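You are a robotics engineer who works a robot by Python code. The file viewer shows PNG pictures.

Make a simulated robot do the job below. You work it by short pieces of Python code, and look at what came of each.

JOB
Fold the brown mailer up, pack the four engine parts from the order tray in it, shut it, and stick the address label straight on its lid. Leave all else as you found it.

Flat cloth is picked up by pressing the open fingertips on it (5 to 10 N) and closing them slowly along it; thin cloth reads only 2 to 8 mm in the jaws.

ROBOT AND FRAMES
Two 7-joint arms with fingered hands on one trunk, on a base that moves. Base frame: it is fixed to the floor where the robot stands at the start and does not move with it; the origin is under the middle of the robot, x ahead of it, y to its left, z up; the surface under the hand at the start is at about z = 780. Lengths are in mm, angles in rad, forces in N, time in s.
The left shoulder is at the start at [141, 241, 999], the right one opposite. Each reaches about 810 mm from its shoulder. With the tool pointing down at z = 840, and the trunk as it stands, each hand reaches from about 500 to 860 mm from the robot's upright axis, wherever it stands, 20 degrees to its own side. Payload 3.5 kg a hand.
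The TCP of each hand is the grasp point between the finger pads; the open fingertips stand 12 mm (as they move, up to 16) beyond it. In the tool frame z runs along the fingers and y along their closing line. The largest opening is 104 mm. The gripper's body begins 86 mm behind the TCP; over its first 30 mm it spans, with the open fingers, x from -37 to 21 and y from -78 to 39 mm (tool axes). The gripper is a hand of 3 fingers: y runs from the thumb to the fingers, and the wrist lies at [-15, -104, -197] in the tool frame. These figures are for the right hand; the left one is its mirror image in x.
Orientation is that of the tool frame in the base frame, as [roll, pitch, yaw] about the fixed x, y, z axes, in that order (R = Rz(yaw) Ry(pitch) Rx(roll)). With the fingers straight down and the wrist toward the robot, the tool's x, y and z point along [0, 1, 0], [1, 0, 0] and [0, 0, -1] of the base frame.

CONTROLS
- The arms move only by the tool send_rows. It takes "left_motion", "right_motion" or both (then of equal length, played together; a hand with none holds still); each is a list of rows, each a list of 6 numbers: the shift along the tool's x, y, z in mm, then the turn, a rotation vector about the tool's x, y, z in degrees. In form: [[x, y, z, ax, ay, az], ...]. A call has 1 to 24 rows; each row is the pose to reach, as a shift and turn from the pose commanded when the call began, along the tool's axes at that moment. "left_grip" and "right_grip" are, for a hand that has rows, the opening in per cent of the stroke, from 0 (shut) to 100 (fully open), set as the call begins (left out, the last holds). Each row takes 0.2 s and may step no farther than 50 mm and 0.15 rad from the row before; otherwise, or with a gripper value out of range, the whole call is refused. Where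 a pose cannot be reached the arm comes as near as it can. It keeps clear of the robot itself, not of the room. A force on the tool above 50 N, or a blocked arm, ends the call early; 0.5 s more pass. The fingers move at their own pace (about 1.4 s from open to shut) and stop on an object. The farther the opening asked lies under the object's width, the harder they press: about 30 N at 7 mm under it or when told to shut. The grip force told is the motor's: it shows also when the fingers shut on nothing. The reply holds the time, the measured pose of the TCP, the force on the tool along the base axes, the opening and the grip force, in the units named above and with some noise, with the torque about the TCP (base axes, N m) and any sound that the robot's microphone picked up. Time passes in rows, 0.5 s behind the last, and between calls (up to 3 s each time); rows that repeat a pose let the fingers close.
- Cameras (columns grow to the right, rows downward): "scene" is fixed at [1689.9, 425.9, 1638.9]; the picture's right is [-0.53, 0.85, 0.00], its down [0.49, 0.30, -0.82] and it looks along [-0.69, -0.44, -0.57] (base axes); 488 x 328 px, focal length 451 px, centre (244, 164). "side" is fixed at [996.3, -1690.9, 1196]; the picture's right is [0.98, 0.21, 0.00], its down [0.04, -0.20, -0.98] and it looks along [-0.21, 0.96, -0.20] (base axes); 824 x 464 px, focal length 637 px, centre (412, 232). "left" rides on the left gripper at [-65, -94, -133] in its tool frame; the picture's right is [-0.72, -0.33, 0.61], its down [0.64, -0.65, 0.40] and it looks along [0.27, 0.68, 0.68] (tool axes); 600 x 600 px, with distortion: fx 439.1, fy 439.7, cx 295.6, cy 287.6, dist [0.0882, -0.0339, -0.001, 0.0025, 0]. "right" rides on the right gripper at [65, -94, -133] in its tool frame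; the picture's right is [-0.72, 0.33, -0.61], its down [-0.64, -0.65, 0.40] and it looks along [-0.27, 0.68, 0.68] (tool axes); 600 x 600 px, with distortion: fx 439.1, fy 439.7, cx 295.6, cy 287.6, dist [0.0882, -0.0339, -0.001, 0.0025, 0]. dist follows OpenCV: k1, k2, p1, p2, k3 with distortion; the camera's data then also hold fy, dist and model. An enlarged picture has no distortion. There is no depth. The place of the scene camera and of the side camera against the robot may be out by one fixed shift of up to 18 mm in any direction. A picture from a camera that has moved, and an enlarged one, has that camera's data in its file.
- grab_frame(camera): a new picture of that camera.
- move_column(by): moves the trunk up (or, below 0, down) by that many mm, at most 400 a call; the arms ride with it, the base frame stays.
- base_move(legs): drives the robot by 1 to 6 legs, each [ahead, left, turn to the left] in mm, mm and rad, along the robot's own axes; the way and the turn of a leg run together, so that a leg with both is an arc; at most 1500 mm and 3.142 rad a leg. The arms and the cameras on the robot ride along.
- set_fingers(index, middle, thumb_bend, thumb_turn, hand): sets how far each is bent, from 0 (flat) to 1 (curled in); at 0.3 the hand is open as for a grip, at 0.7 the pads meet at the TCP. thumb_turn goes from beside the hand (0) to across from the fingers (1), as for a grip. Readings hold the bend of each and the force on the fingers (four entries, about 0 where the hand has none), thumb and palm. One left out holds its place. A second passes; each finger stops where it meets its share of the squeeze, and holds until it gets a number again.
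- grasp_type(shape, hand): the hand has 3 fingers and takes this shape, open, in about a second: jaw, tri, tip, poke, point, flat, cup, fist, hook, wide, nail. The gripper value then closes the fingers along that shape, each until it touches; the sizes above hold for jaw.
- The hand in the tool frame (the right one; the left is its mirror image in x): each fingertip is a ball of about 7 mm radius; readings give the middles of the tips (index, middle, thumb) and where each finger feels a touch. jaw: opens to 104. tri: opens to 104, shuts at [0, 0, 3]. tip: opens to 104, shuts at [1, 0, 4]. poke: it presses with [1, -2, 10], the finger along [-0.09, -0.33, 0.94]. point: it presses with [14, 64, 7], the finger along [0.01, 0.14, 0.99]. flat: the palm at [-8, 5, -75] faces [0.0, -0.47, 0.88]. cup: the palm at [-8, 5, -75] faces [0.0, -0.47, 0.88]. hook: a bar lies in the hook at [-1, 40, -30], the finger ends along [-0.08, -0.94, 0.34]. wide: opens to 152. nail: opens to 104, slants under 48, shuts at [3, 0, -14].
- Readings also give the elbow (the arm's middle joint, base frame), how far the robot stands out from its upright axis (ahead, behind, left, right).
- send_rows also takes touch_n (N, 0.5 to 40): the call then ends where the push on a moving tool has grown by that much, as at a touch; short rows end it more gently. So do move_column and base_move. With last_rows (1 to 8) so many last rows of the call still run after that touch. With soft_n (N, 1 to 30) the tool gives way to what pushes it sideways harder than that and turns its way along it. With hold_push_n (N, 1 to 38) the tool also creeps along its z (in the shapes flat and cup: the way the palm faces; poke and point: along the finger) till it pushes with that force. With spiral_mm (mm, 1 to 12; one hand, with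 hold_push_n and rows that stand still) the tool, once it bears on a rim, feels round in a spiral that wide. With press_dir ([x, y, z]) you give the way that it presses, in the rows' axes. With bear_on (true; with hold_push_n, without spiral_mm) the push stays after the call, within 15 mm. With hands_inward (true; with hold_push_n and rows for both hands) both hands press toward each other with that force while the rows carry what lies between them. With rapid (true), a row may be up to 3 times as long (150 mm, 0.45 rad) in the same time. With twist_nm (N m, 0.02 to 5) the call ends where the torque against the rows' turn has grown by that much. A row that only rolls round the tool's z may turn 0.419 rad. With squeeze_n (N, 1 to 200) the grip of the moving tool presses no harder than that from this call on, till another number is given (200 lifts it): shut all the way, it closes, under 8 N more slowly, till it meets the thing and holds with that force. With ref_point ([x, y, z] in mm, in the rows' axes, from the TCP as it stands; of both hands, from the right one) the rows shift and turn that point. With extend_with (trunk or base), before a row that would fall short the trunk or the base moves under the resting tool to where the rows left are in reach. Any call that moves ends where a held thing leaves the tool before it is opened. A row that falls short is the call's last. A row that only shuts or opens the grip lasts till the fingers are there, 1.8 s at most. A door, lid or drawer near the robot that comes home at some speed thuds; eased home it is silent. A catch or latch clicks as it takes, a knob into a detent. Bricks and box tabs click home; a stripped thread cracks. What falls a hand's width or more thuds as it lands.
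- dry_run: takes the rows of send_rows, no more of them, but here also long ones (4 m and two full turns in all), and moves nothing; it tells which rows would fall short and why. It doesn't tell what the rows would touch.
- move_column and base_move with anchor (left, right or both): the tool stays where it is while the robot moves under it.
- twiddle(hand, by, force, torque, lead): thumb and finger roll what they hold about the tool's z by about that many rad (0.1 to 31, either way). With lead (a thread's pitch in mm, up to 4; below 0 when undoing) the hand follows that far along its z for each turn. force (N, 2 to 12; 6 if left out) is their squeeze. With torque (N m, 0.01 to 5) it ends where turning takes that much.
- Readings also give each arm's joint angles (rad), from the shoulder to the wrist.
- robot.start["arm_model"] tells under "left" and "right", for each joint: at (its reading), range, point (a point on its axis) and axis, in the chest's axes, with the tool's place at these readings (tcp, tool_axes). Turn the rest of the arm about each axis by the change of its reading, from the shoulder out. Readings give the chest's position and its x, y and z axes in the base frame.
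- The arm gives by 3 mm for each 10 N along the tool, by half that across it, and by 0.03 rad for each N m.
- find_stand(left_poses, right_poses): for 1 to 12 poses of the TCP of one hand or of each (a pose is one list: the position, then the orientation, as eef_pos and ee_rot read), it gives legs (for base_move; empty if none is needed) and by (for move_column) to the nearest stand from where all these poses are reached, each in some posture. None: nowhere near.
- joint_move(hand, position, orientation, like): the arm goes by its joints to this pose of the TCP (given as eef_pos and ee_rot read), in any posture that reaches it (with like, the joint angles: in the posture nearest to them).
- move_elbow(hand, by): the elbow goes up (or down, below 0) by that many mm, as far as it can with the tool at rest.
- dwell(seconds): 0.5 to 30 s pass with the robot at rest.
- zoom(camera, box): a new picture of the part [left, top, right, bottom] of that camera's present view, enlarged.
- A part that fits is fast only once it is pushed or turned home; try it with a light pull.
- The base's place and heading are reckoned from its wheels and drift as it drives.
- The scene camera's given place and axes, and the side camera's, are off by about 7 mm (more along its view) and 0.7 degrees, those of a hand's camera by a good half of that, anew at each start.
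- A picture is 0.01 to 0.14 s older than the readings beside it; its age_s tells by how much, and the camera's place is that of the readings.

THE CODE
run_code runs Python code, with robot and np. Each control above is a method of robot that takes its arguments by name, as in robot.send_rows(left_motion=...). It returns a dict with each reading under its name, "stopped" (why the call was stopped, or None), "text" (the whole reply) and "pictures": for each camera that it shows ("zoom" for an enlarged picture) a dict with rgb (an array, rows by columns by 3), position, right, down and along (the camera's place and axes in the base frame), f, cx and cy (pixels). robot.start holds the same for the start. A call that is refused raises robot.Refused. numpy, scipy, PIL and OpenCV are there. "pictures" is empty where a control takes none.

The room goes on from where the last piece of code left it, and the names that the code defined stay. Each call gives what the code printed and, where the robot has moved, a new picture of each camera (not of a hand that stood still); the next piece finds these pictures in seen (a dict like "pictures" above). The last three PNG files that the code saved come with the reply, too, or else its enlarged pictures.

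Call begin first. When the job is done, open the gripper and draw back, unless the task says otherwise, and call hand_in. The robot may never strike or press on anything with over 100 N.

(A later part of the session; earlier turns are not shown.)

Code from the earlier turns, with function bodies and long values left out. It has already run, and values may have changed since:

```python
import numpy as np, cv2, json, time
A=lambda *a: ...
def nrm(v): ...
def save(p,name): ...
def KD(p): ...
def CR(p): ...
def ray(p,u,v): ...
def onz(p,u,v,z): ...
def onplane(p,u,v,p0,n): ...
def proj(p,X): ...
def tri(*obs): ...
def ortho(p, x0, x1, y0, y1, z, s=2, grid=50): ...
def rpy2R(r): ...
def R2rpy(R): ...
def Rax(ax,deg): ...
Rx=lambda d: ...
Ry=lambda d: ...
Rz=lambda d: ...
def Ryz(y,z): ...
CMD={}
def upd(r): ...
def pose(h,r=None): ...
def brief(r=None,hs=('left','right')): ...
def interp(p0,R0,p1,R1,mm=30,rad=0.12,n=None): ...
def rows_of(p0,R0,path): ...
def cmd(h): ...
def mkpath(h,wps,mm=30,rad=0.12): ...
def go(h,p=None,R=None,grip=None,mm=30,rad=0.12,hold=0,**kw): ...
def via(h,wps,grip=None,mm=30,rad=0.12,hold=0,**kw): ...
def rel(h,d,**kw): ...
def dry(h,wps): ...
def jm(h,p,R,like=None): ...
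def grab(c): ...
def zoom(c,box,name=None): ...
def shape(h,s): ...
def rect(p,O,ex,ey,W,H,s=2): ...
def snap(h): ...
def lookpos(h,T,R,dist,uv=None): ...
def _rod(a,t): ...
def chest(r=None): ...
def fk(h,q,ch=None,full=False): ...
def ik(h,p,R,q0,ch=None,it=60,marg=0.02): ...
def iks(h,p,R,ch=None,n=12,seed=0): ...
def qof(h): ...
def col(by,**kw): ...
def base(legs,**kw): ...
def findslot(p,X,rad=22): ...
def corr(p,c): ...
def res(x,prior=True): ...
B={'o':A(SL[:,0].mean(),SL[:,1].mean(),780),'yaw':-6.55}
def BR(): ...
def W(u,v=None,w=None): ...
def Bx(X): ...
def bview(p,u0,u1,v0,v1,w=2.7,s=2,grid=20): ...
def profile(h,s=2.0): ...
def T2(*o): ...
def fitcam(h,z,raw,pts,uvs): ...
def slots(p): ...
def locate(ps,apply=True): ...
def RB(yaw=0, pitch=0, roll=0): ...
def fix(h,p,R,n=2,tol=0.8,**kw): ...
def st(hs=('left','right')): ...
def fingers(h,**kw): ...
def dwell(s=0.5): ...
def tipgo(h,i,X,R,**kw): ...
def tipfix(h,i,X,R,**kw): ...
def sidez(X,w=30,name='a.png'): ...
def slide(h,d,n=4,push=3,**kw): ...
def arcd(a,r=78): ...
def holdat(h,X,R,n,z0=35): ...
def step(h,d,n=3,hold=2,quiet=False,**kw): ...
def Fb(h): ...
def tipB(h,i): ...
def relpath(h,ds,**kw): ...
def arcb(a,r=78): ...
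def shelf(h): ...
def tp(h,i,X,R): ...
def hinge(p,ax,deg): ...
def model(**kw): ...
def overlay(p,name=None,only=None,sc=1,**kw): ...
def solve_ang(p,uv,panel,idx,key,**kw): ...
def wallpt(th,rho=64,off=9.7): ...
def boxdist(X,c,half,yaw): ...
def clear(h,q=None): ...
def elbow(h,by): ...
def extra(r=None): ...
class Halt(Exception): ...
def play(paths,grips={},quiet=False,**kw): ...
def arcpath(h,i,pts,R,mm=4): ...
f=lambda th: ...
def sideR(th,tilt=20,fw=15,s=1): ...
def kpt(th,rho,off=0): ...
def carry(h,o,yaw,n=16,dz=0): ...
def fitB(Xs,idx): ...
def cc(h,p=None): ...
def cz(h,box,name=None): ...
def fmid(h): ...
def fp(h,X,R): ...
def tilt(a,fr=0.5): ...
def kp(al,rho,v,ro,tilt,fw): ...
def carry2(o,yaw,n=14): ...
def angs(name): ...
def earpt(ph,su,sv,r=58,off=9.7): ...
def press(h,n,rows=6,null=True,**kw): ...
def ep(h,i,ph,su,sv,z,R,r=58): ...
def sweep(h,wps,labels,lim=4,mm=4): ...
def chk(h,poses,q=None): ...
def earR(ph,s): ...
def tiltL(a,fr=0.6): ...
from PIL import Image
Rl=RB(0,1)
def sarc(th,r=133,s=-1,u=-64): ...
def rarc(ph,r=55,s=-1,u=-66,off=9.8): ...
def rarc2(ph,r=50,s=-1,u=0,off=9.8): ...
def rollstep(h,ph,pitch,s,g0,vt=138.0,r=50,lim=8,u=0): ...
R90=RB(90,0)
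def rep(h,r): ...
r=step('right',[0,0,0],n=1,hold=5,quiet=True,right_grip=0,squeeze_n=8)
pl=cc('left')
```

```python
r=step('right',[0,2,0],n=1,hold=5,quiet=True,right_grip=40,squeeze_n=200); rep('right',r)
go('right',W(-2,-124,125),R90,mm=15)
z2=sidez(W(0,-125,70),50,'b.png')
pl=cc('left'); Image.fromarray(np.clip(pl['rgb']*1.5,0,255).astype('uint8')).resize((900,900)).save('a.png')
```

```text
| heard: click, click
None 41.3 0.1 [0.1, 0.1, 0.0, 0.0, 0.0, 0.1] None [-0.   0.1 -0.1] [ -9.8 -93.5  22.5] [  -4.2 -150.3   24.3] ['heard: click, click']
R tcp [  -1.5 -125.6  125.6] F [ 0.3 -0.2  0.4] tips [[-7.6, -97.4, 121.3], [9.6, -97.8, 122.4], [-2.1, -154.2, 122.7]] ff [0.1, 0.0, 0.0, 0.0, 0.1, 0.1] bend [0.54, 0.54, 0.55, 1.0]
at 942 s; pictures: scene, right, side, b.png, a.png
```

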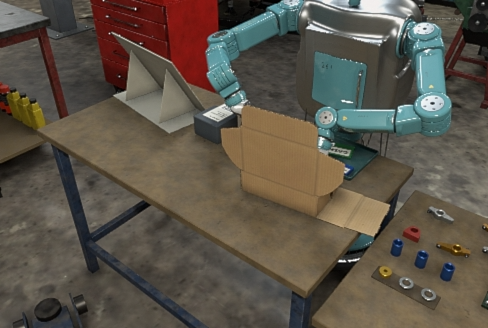

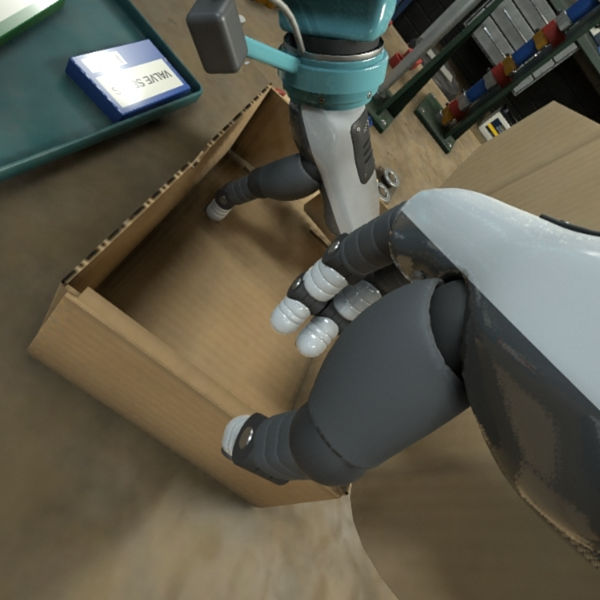

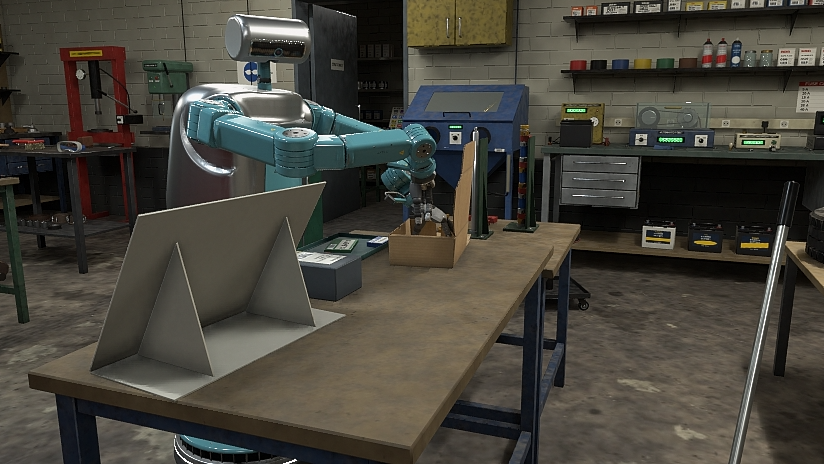

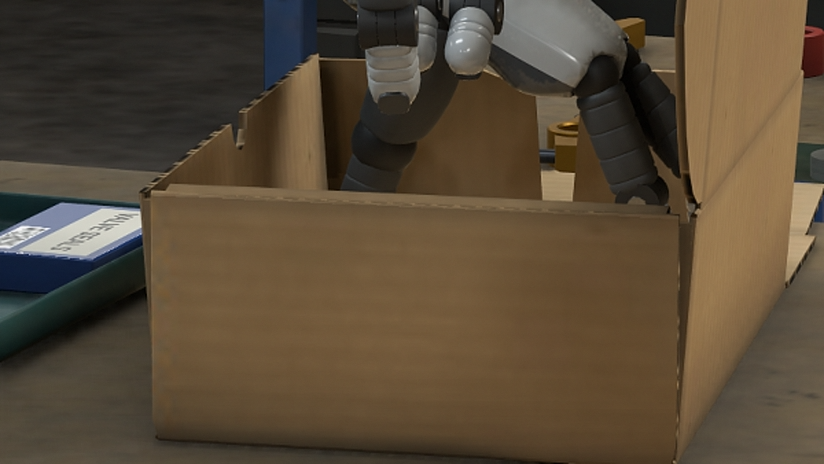

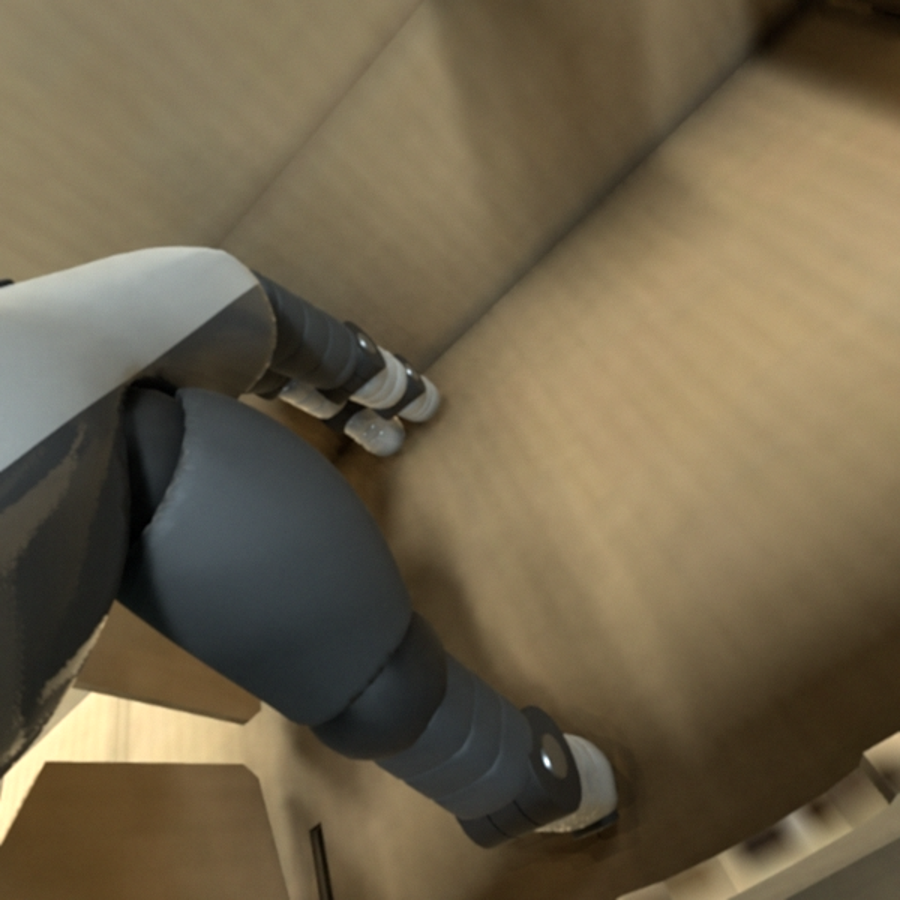

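```python
CMD.clear()
go('right',W(-20,-190,150),RB(60,10),quiet=True)
go('left',W(0,42,60),Rl,mm=10,quiet=True)
go('left',W(-10,20,125),RB(-25,1),mm=20)
pl=cc('left'); Image.fromarray(np.clip(pl['rgb']*1.5,0,255).astype('uint8')).resize((900,900)).save('a.png')
uv=proj(pl,W(0,-118,10))[0]; print(uv)
z=cz('left',[max(0,uv[0]-130),max(0,uv[1]-130),max(0,uv[0]-130)+260,max(0,uv[1]-130)+260],'b.png')
Image.fromarray(np.clip(z['rgb']*2.0,0,255).astype('uint8')).resize((900,900)).save('b.png')
```

```text
L tcp [ -6.1  18.  123.1] F [ 0.1 -0.2  0. ] tips [[43.8, -12.0, 121.6], [52.2, 3.2, 120.7], [-59.1, 42.7, 121.2]] ff [0.1, 0.0, 0.0, 0.0, 0.0, 0.1] bend [0.3, 0.3, 0.15, 0.98]
[552.8 215.8]
Traceback (most recent call last):
  File "code120", line 8, in <module>
    z=cz('left',[max(0,uv[0]-130),max(0,uv[1]-130),max(0,uv[0]-130)+260,max(0,uv[1]-130)+260],'b.png')
  File "code58", line 9, in cz
    q=_cz(h,box,name)
  File "code15", line 8, in cz
    raw=grab(h); z=zoom(h,box,name)
                   ~~~~^^^^^^^^^^^^
Refused: 682 is not a number from 0 to 600
at 948 s; pictures: scene, right, left, side, a.png
```

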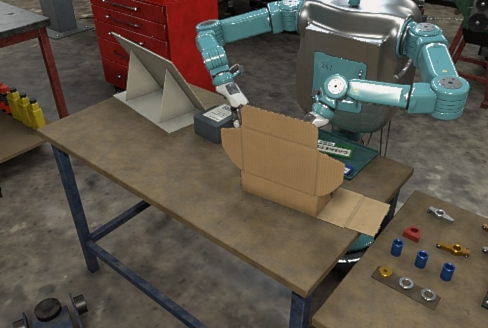

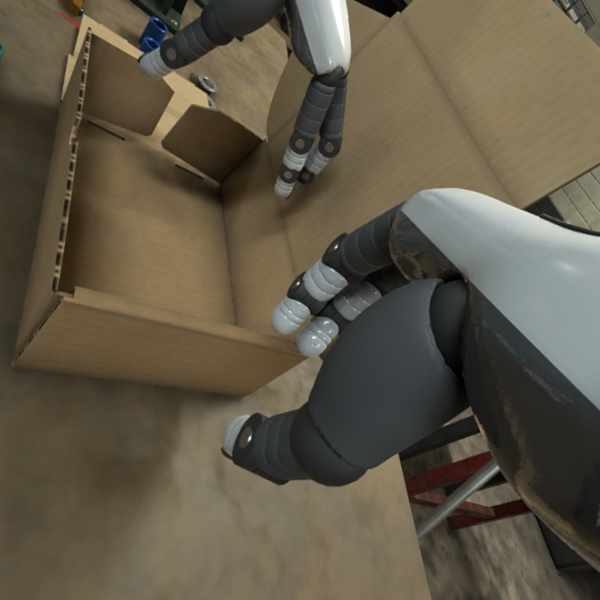

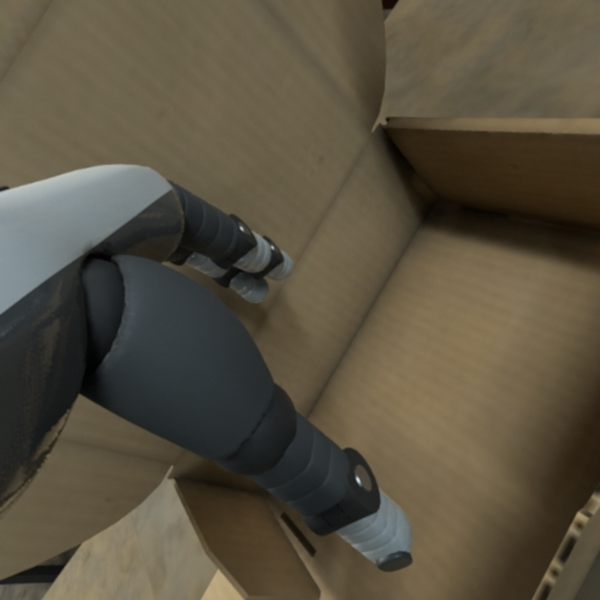

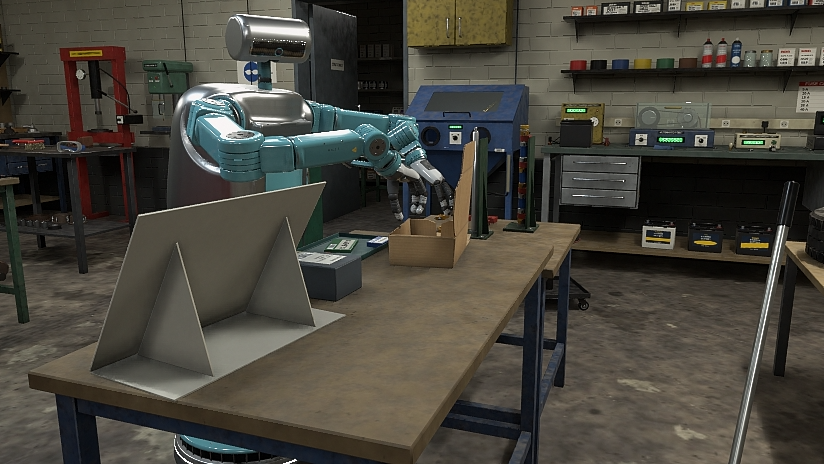

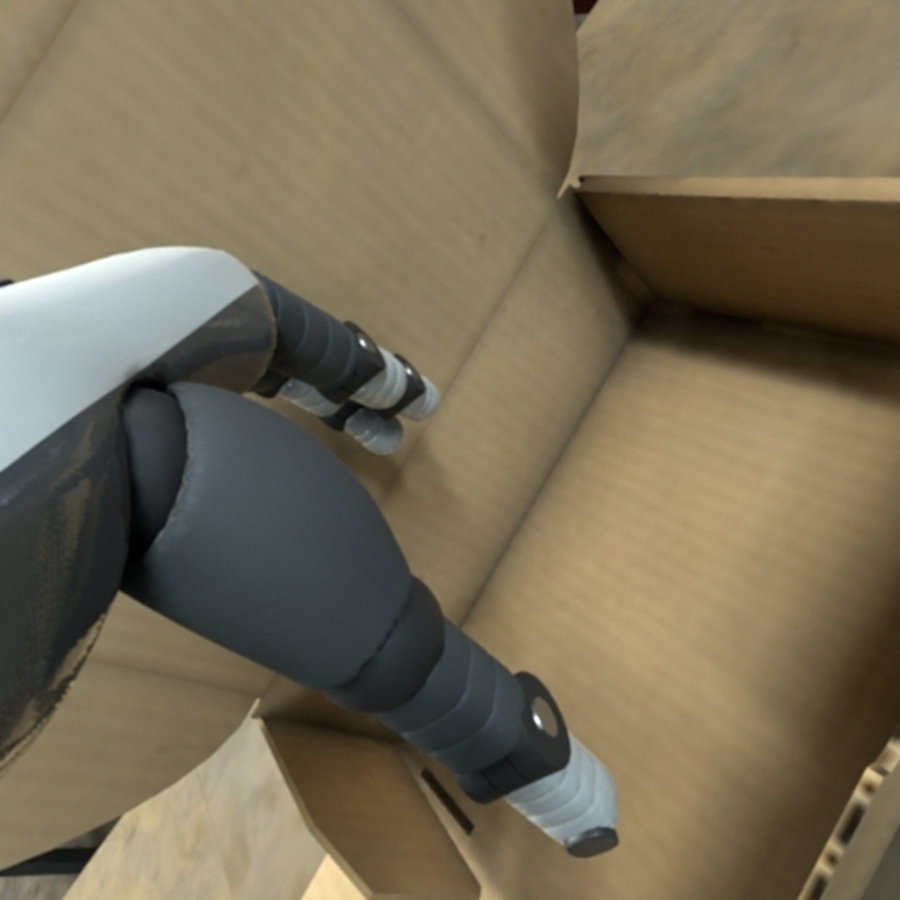

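```python
def bz(h,X,w,name,gain=1.6,size=900):
    p=cc(h); uv=proj(p,X)[0]; H,Wd=p['rgb'].shape[:2]; hh=w*H/Wd
    x0=float(np.clip(uv[0]-w,0,Wd-2*w)); y0=float(np.clip(uv[1]-hh,0,H-2*hh))
    z=cz(h,[x0,y0,x0+2*w,y0+2*hh],name)
    im=Image.fromarray(np.clip(z['rgb']*gain,0,255).astype('uint8')); im.resize((size,int(size*im.size[1]/im.size[0]))).save(name); return z
z=bz('left',W(45,-118,10),95,'a.png',2.6)
pr=cc('right'); locate([pr,cc('left')],apply=False)
overlay(pr,'b.png',F=86,K=86,FL=88,FR=90,KL=88,KR=90,SR=90,IR=90,sc=2)
```

```text
[(3, [-62.8, -128.5]), (0, [43.7, 122.4])]
blank [674.07, -9.75, -4.12] rms 6.14
at 948 s; pictures: a.png, b.png
```

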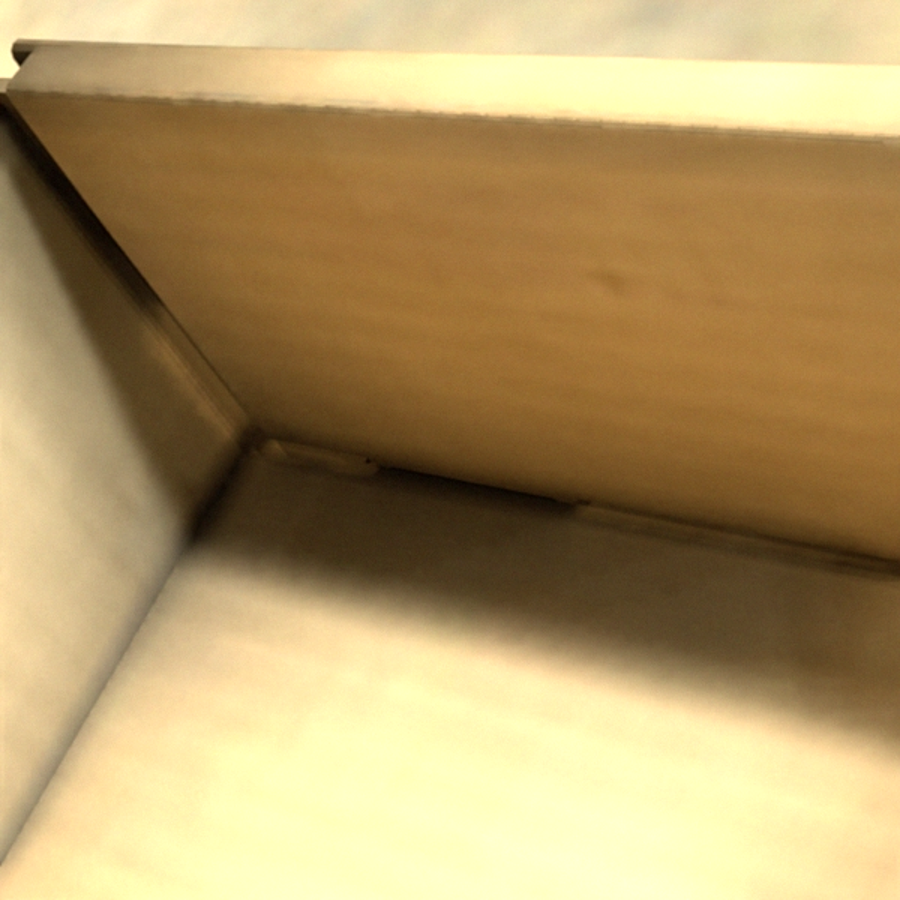

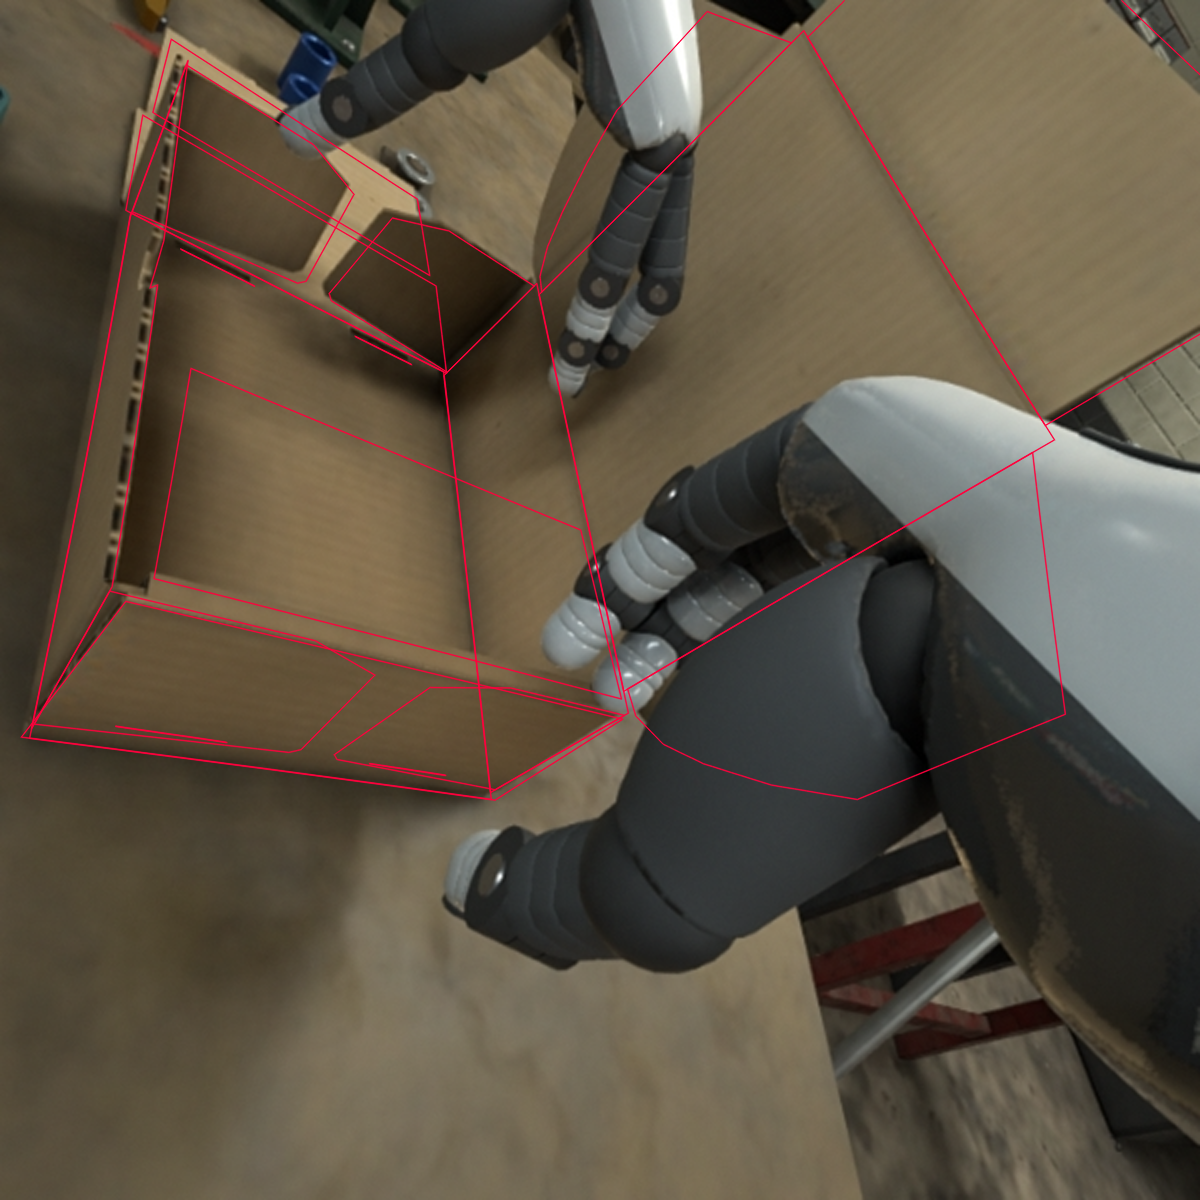

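```python
B['o']=W(0,1.5,0)
go('left',W(-70,240,110),RB(-12,17),grip=45,quiet=True)
Rh=RB(-3,1)
go('right',W(-5,-125,125),Rh,grip=85,quiet=True)
fix('right',W(-3,-121,105),Rh,n=2)
go('right',W(-3,-121,80),Rh,touch_n=3,mm=3)
r=upd(robot.send_rows(right_motion=[[0]*6]*8,hold_push_n=10)); CMD.pop('right',None); extra(r); st(('right',)); print(r.get('right_touch'))
z2=sidez(W(0,-125,70),50,'b.png')
go('right',W(-3,-121,125),Rh,quiet=True)
pl=cc('left')
overlay(pl,'a.png',F=86,K=86,FL=88,FR=90,KL=88,KR=90,SR=90,IR=180,sc=2)
```

```text
touch at row 6
R tcp [  -0.8 -120.    92.2] F [ 0.  -0.2  0.4] tips [[50.3, -117.2, 89.3], [49.6, -133.5, 88.7], [-53.0, -117.0, 88.1]] ff [0.0, 0.0, 0.0, 0.0, 0.5, 0.0] bend [0.36, 0.36, 0.36, 0.98]
R tcp [  -1.8 -118.6   90.5] F [-0.5 -0.6 11. ] tips [[49.3, -115.8, 87.4], [48.6, -132.1, 86.7], [-54.9, -117.1, 86.8]] ff [0.0, 3.9, 0.1, 0.1, 7.4, 0.0] bend [0.36, 0.36, 0.36, 0.98]
[None, [-6.7, 52.2, 12.6], [-6.1, -57.4, 9.3]]
at 960 s; pictures: scene, right, left, side, b.png, a.png
```

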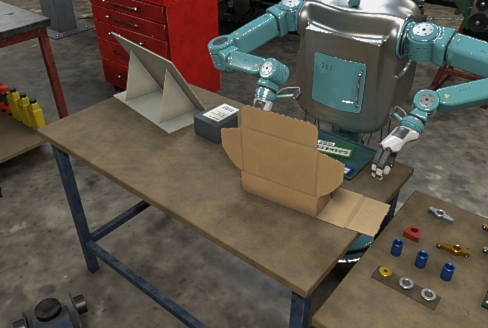

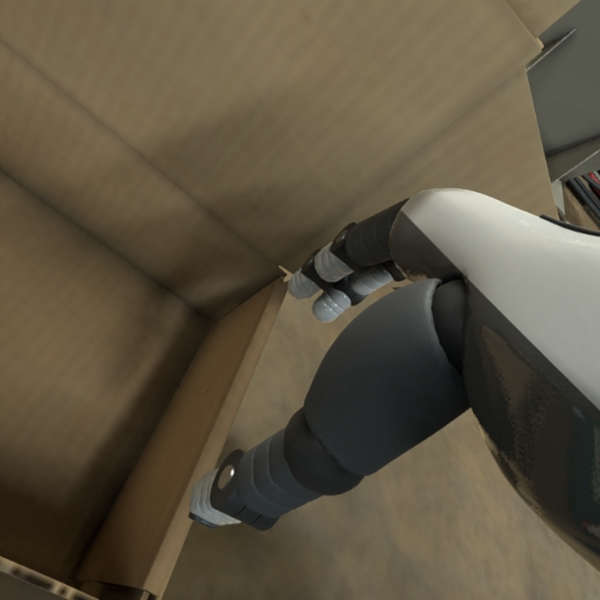

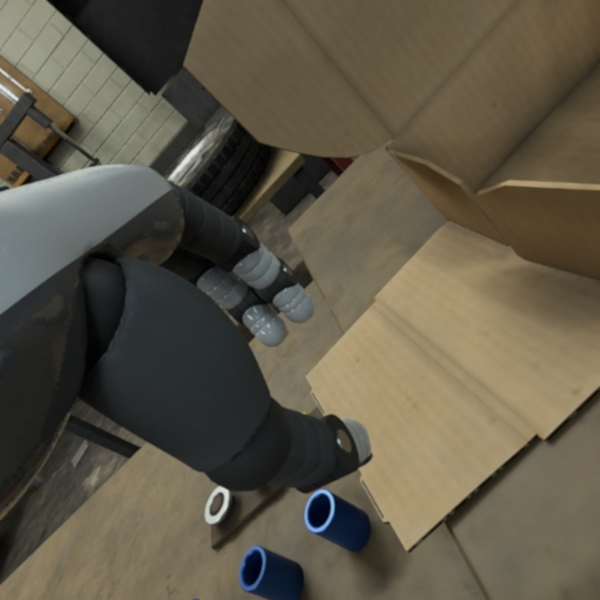

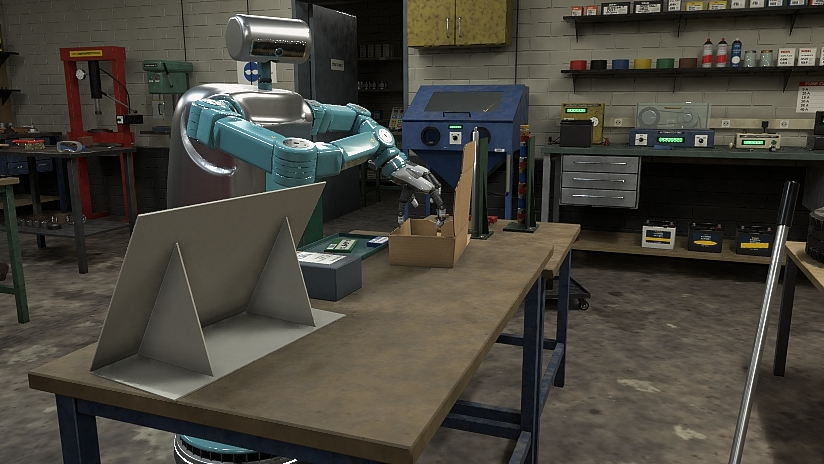

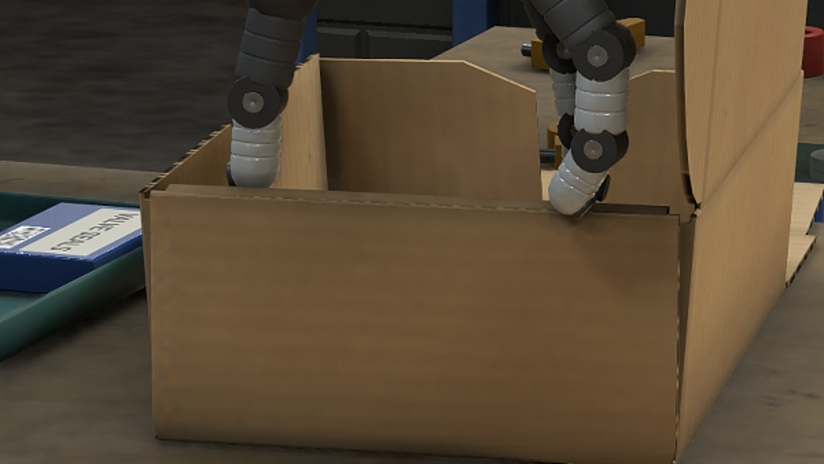

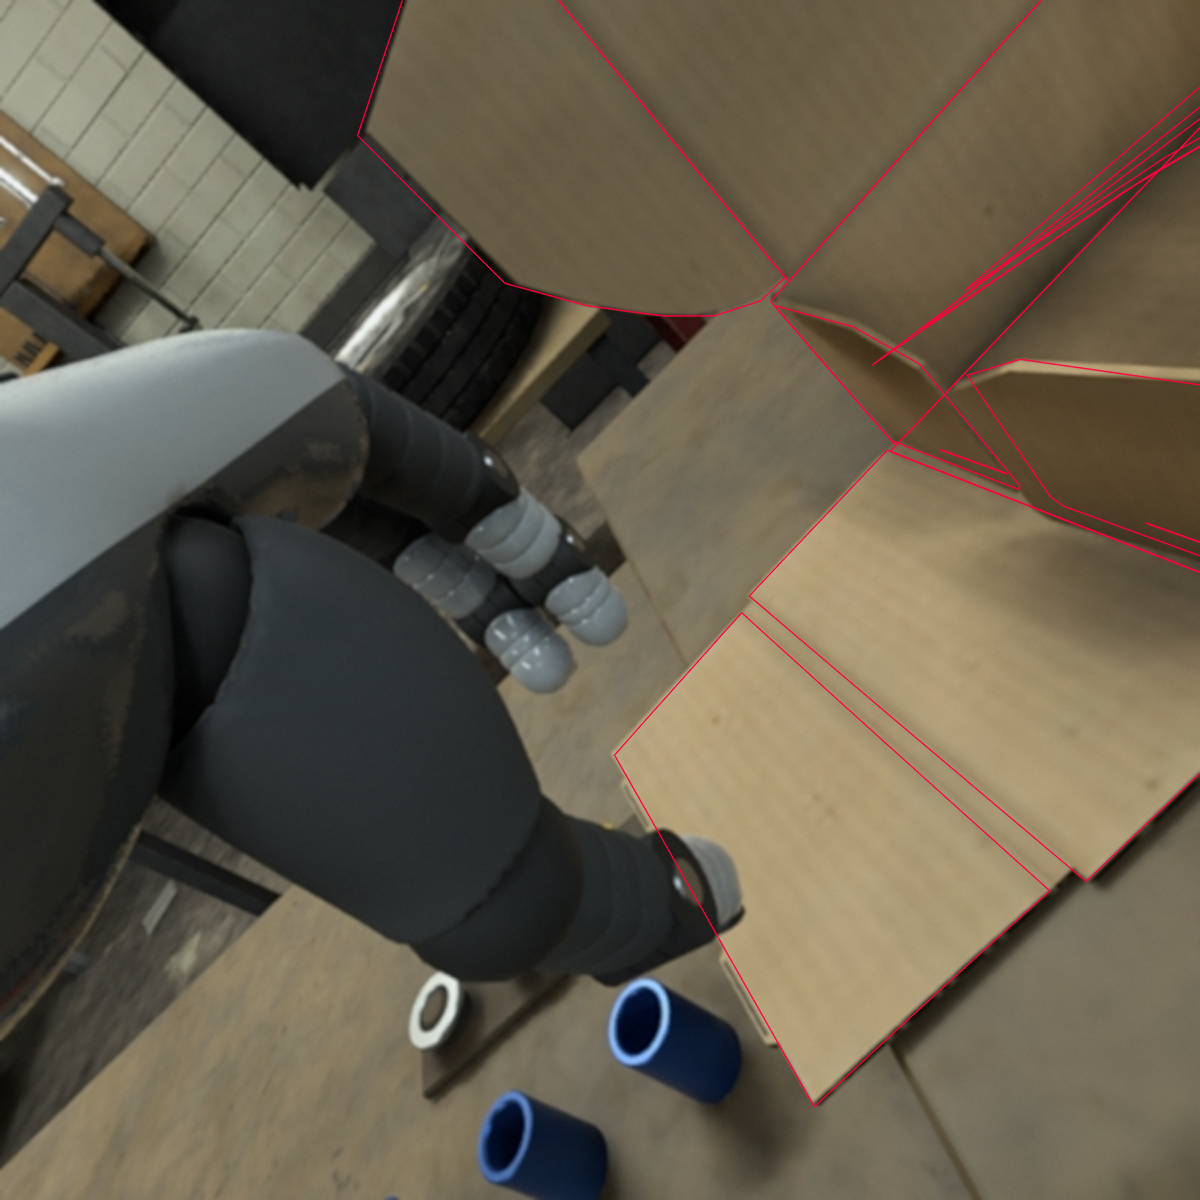

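```python
for uv in [(445,522),(488,599),(343,333),(313,281)]:
    print(Bx(onz(pl,uv,780)))
Rl=RB(0,1)
go('right',W(-3,-42,130),Rl,grip=100,quiet=True)
go('right',W(0,-42,45),Rl,mm=15,quiet=True)
fix('right',W(1,-42,30),Rl,n=1)
go('right',W(1,-42,5),touch_n=4,mm=4,quiet=True)
press('right',18)
```

```text
Traceback (most recent call last):
  File "code123", line 3, in <module>
    print(Bx(onz(pl,uv,780)))
             ~~~^^^^^^^^^^^
TypeError: onz() missing 1 required positional argument: 'z'
at 960 s; pictures: none, as the robot has not moved
```

```python
for uv in [(445,522),(488,599),(343,333),(313,281)]:
    print(Bx(onz(pl,*uv,780)))
Rl=RB(0,1)
go('right',W(-3,-42,130),Rl,grip=100,quiet=True)
go('right',W(0,-42,45),Rl,mm=15,quiet=True)
fix('right',W(1,-42,30),Rl,n=1)
go('right',W(1,-42,5),touch_n=4,mm=4,quiet=True)
press('right',18);
```

```text
[-78.7 264.4   0. ]
[-111.9  268.3    0. ]
[ 83.7 243.1   0. ]
[181.5 232.3   0. ]
touch at row 7
R tcp [  1.9 -42.3  13.5] F [ 0.7 -0.6 18.9] tips [[57.8, -36.5, 12.1], [62.1, -53.7, 10.8], [-56.8, -41.1, 10.4]] ff [0.1, 8.2, 0.0, 0.0, 10.7, 0.0] bend [0.31, 0.29, 0.38, 0.97]
at 970 s; pictures: scene, right, side
```

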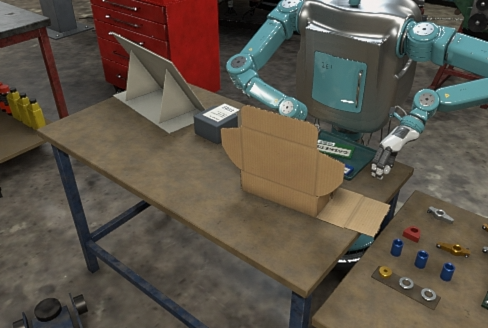

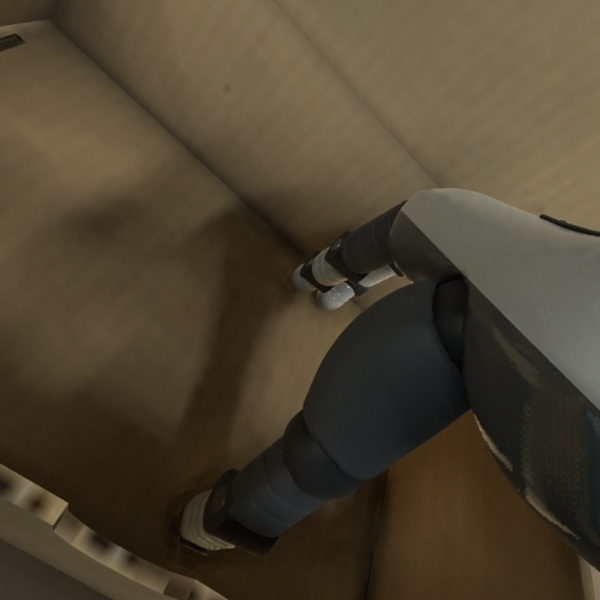

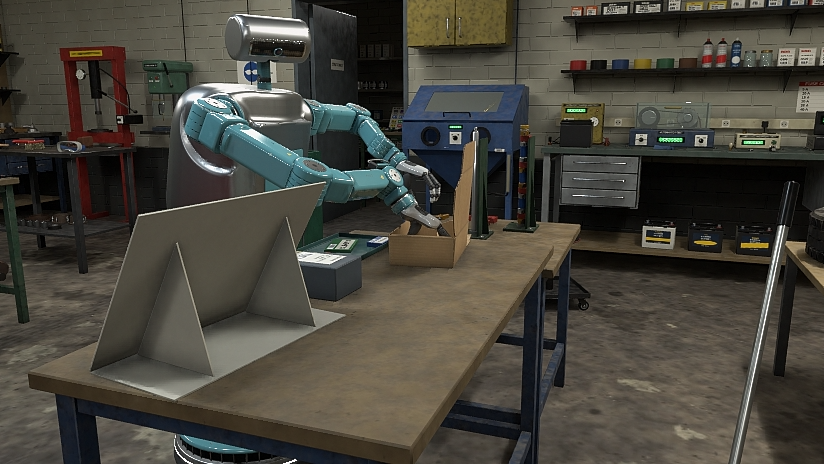

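```python
RL=RB(-10,17)
go('left',W(-80,275,90),RL,quiet=True)
shelf('left')
chk('left',[tp('left',2,W(-102,287,-14),RL),tp('left',2,W(-64,280,-14),RL)])
tipgo('left',2,W(-102,287,25),RL,quiet=True); tipfix('left',2,W(-102,287,20),RL)
st(('left',))
pl=cc('left')
overlay(pl,'a.png',only=None,F=86,K=86,FL=88,FR=90,KL=88,KR=90,SR=90,IR=180,sc=2)
```

```text
left [[-11.5, 96.2, -25.4], [10.8, 106.4, -19.3], [-1.1, -31.2, -13.9]] [0.0, 0.0, 0.39, 1.0]
  err 0.0 q [1.1, 1.41, -1.77, 2.1, -0.35, -0.67, 1.83] marg 0.41 {'table': 45, 'tray': 115, 'disp': 566, 'board': 775}
  err 0.0 q [1.16, 1.32, -1.75, 2.0, -0.22, -0.64, 1.75] marg 0.51 {'table': 45, 'tray': 114, 'disp': 564, 'board': 774}
L tcp [-66.1 282.   14.2] F [ 0.5  0.5 -0.6] tips [[15.4, 256.0, 66.2], [31.1, 276.3, 63.5], [-99.7, 286.7, 18.5]] ff [0.0, 0.0, 0.0, 0.1, 0.1, 0.0] bend [0.0, 0.0, 0.39, 1.0]
at 986 s; pictures: scene, left, side, a.png
```

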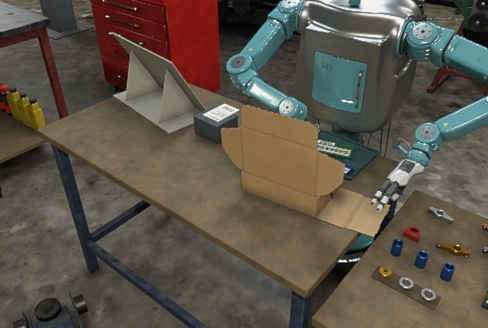

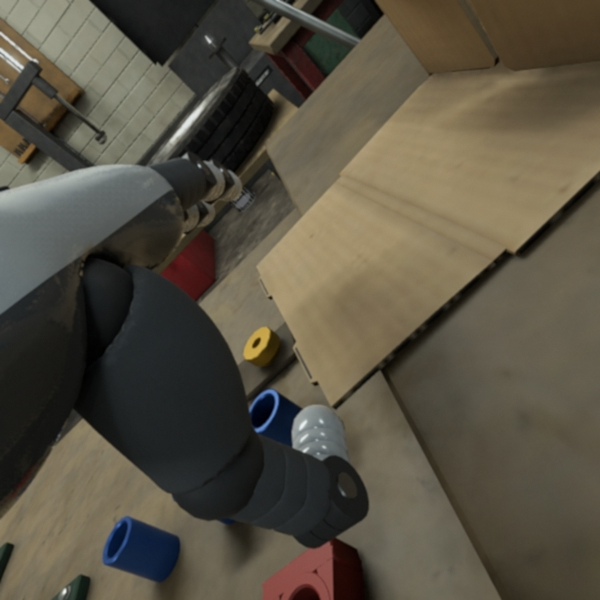

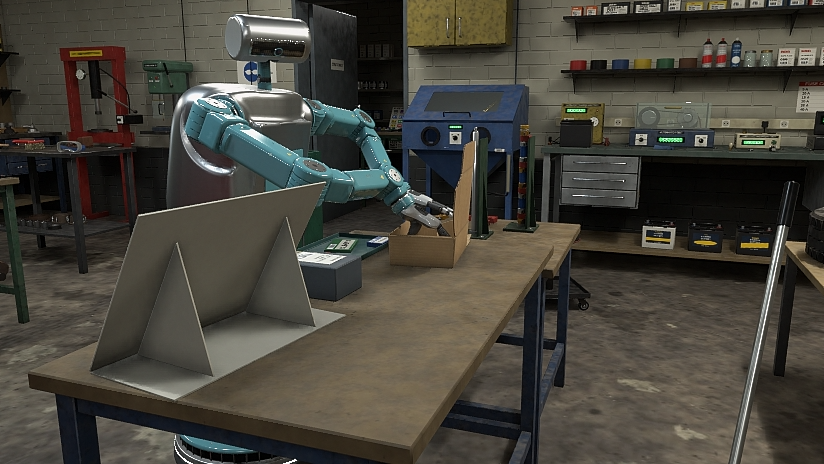

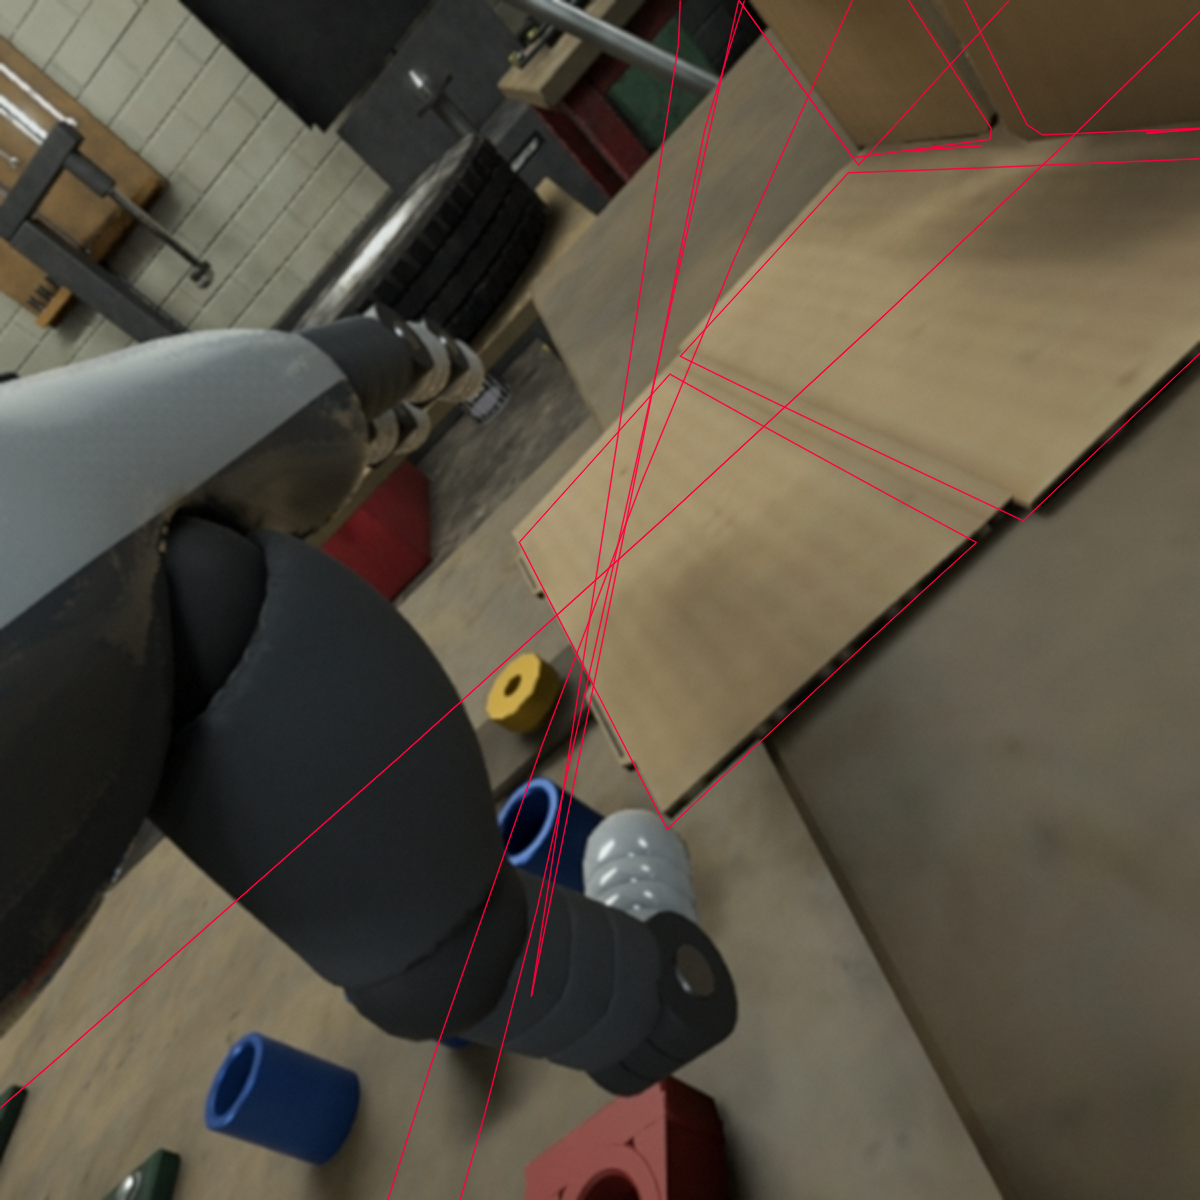

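```python
pts=[(-103,287,0),(-103,287,-12),(-85,284,-12),(-66,280,-12),(-66,279.5,0),(-66,278,14),(-66,270,28),(-66,258,42),(-66,248,55)]
ok=sweep('left',[tp('left',2,W(*p),RL) for p in pts],pts,lim=3,mm=5)
st()
sc_=cc('scene'); uv=proj(sc_,W(0,120,40))[0]
z1=cz('scene',[uv[0]-70,uv[1]-55,uv[0]+70,uv[1]+39],'a.png')
```

```text
(-103, 287, 0) [-0.1  0.2  0.1] [0.1, 0.0, 0.1, 0.0, 0.1, 0.0]
(-103, 287, -12) [ 0.2  1.  -0.1] [0.0, 0.0, 0.1, 0.0, 0.1, 0.0]
(-85, 284, -12) [-0.5  0.3 -0.3] [0.0, 0.1, 0.1, 0.0, 0.0, 0.1]
(-66, 280, -12) [ 0.1  0.6 -0.4] [0.1, 0.0, 0.0, 0.1, 0.0, 0.1]
(-66, 279.5, 0) [-0.3  1.7  0.2] [0.1, 0.0, 0.0, 0.0, 0.5, 0.0]
(-66, 278, 14) [-1.  -0.  -0.6] [0.0, 0.0, 0.1, 0.0, 1.3, 0.0]
(-66, 270, 28) [ 0.1  1.4 -0.9] [0.0, 0.0, 0.0, 0.0, 1.2, 0.0]
(-66, 258, 42) [-0.9  1.7 -0.2] [0.0, 0.0, 0.0, 0.0, 1.8, 0.1]
(-66, 248, 55) [-0.4  2.   0.2] [0.1, 0.1, 0.0, 0.1, 2.6, 0.1]
L tcp [-33.4 245.3  49.3] F [-0.4  2.   0.2] tips [[47.7, 219.4, 102.1], [63.5, 239.7, 99.2], [-67.5, 251.3, 53.6]] ff [0.1, 0.1, 0.0, 0.1, 2.6, 0.1] bend [0.0, 0.0, 0.38, 1.0]
R tcp [ -0.3 -42.4  13.2] F [-0.9 -0.4 18.1] tips [[56.8, -35.3, 10.6], [59.4, -53.0, 10.7], [-57.7, -42.3, 10.4]] ff [0.1, 8.8, 0.0, 0.0, 9.0, 0.0] bend [0.31, 0.3, 0.38, 0.97]
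at 1001 s; pictures: scene, left, side, a.png
```

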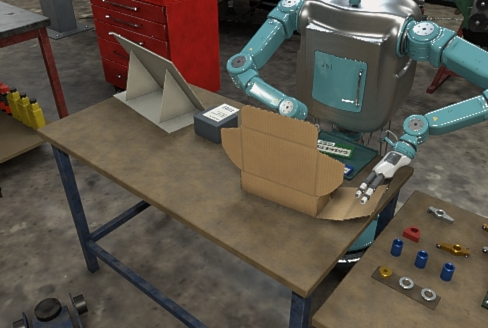

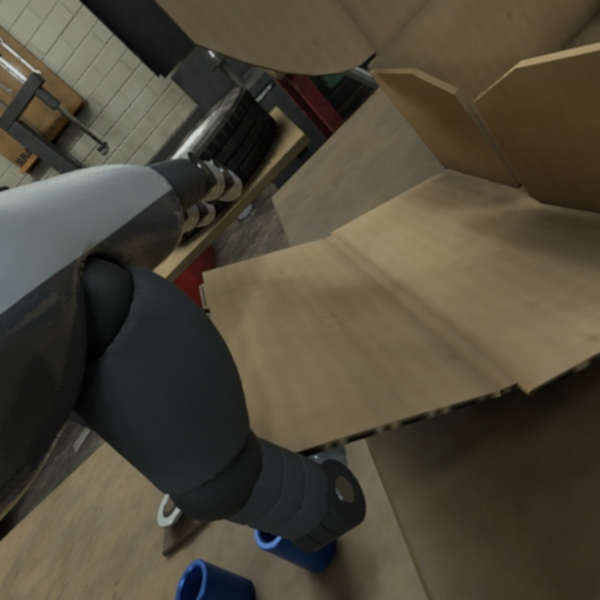

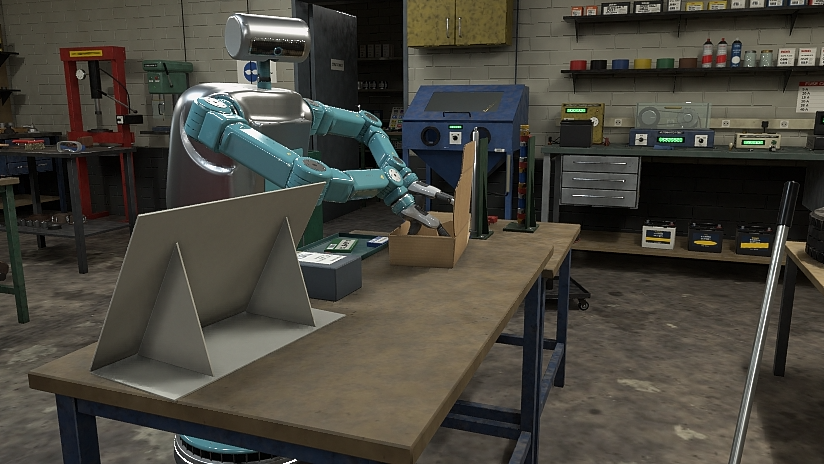

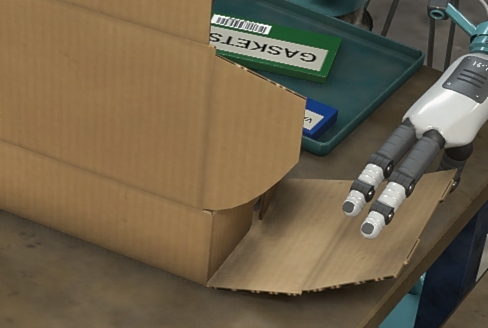

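```python
RL=RB(-14,25)
go('left',*tp('left',2,sarc(27,134,1,u=-67),RL),mm=4,rad=0.04)
ths=[36,45,53,61,69,77,84]
wps=[tp('left',2,sarc(t,133,1,u=-67),RL) for t in ths]+[tp('left',2,rarc(p,53,1,u=-66),RL) for p in (8,18,28)]
ok=sweep('left',wps,ths+['r8','r18','r28'],lim=4,mm=6)
st()
z1=cz('scene',[uv[0]-70,uv[1]-65,uv[0]+70,uv[1]+29],'a.png')
```

```text
L tcp [-34.6 239.6  61.5] F [ 0.4  0.6 -0.2] tips [[36.8, 209.8, 125.1], [54.3, 228.7, 123.9], [-67.2, 247.3, 61.5]] ff [0.0, 0.1, 0.1, 0.0, 1.0, 0.0] bend [0.0, 0.0, 0.38, 1.0]
36 [ 0.8  0.  -1.3] [0.0, 0.0, 0.0, 0.0, 1.0, 0.0]
45 [ 0.3  0.7 -0.8] [0.0, 0.0, 0.0, 0.0, 1.2, 0.0]
53 [ 0.5  1.7 -1.1] [0.0, 0.1, 0.1, 0.0, 1.1, 0.0]
61 [-1.   1.3 -1.1] [0.0, 0.1, 0.0, 0.0, 1.1, 0.1]
69 [ 0.2  0.7 -0.6] [0.1, 0.1, 0.0, 0.1, 1.1, 0.0]
77 [0.6 0.6 0.4] [0.0, 0.1, 0.1, 0.2, 0.9, 0.1]
84 [-0.1  1.4  0.5] [0.1, 0.0, 0.0, 0.1, 0.8, 0.1]
r8 [-0.4  1.4  0.6] [0.1, 0.0, 0.0, 0.0, 0.9, 0.0]
r18 [ 1.5  1.5 -0.1] [0.1, 0.0, 0.0, 0.0, 1.6, 0.1]
r28 [-0.5  2.2  0. ] [0.0, 0.1, 0.0, 0.1, 1.9, 0.1]
L tcp [-35.1 100.5 129.2] F [-0.5  2.2  0. ] tips [[35.9, 70.7, 193.2], [53.4, 89.8, 192.3], [-67.3, 110.3, 127.9]] ff [0.0, 0.1, 0.0, 0.1, 1.9, 0.1] bend [0.0, 0.0, 0.39, 1.0]
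R tcp [ -0.1 -42.4  12.2] F [-0.4 -1.3 16.6] tips [[56.9, -35.1, 9.2], [59.5, -53.5, 10.3], [-58.1, -41.3, 9.1]] ff [0.0, 6.4, 0.0, 0.0, 10.3, 0.1] bend [0.31, 0.3, 0.38, 0.97]
at 1016 s; pictures: scene, left, side, a.png
```

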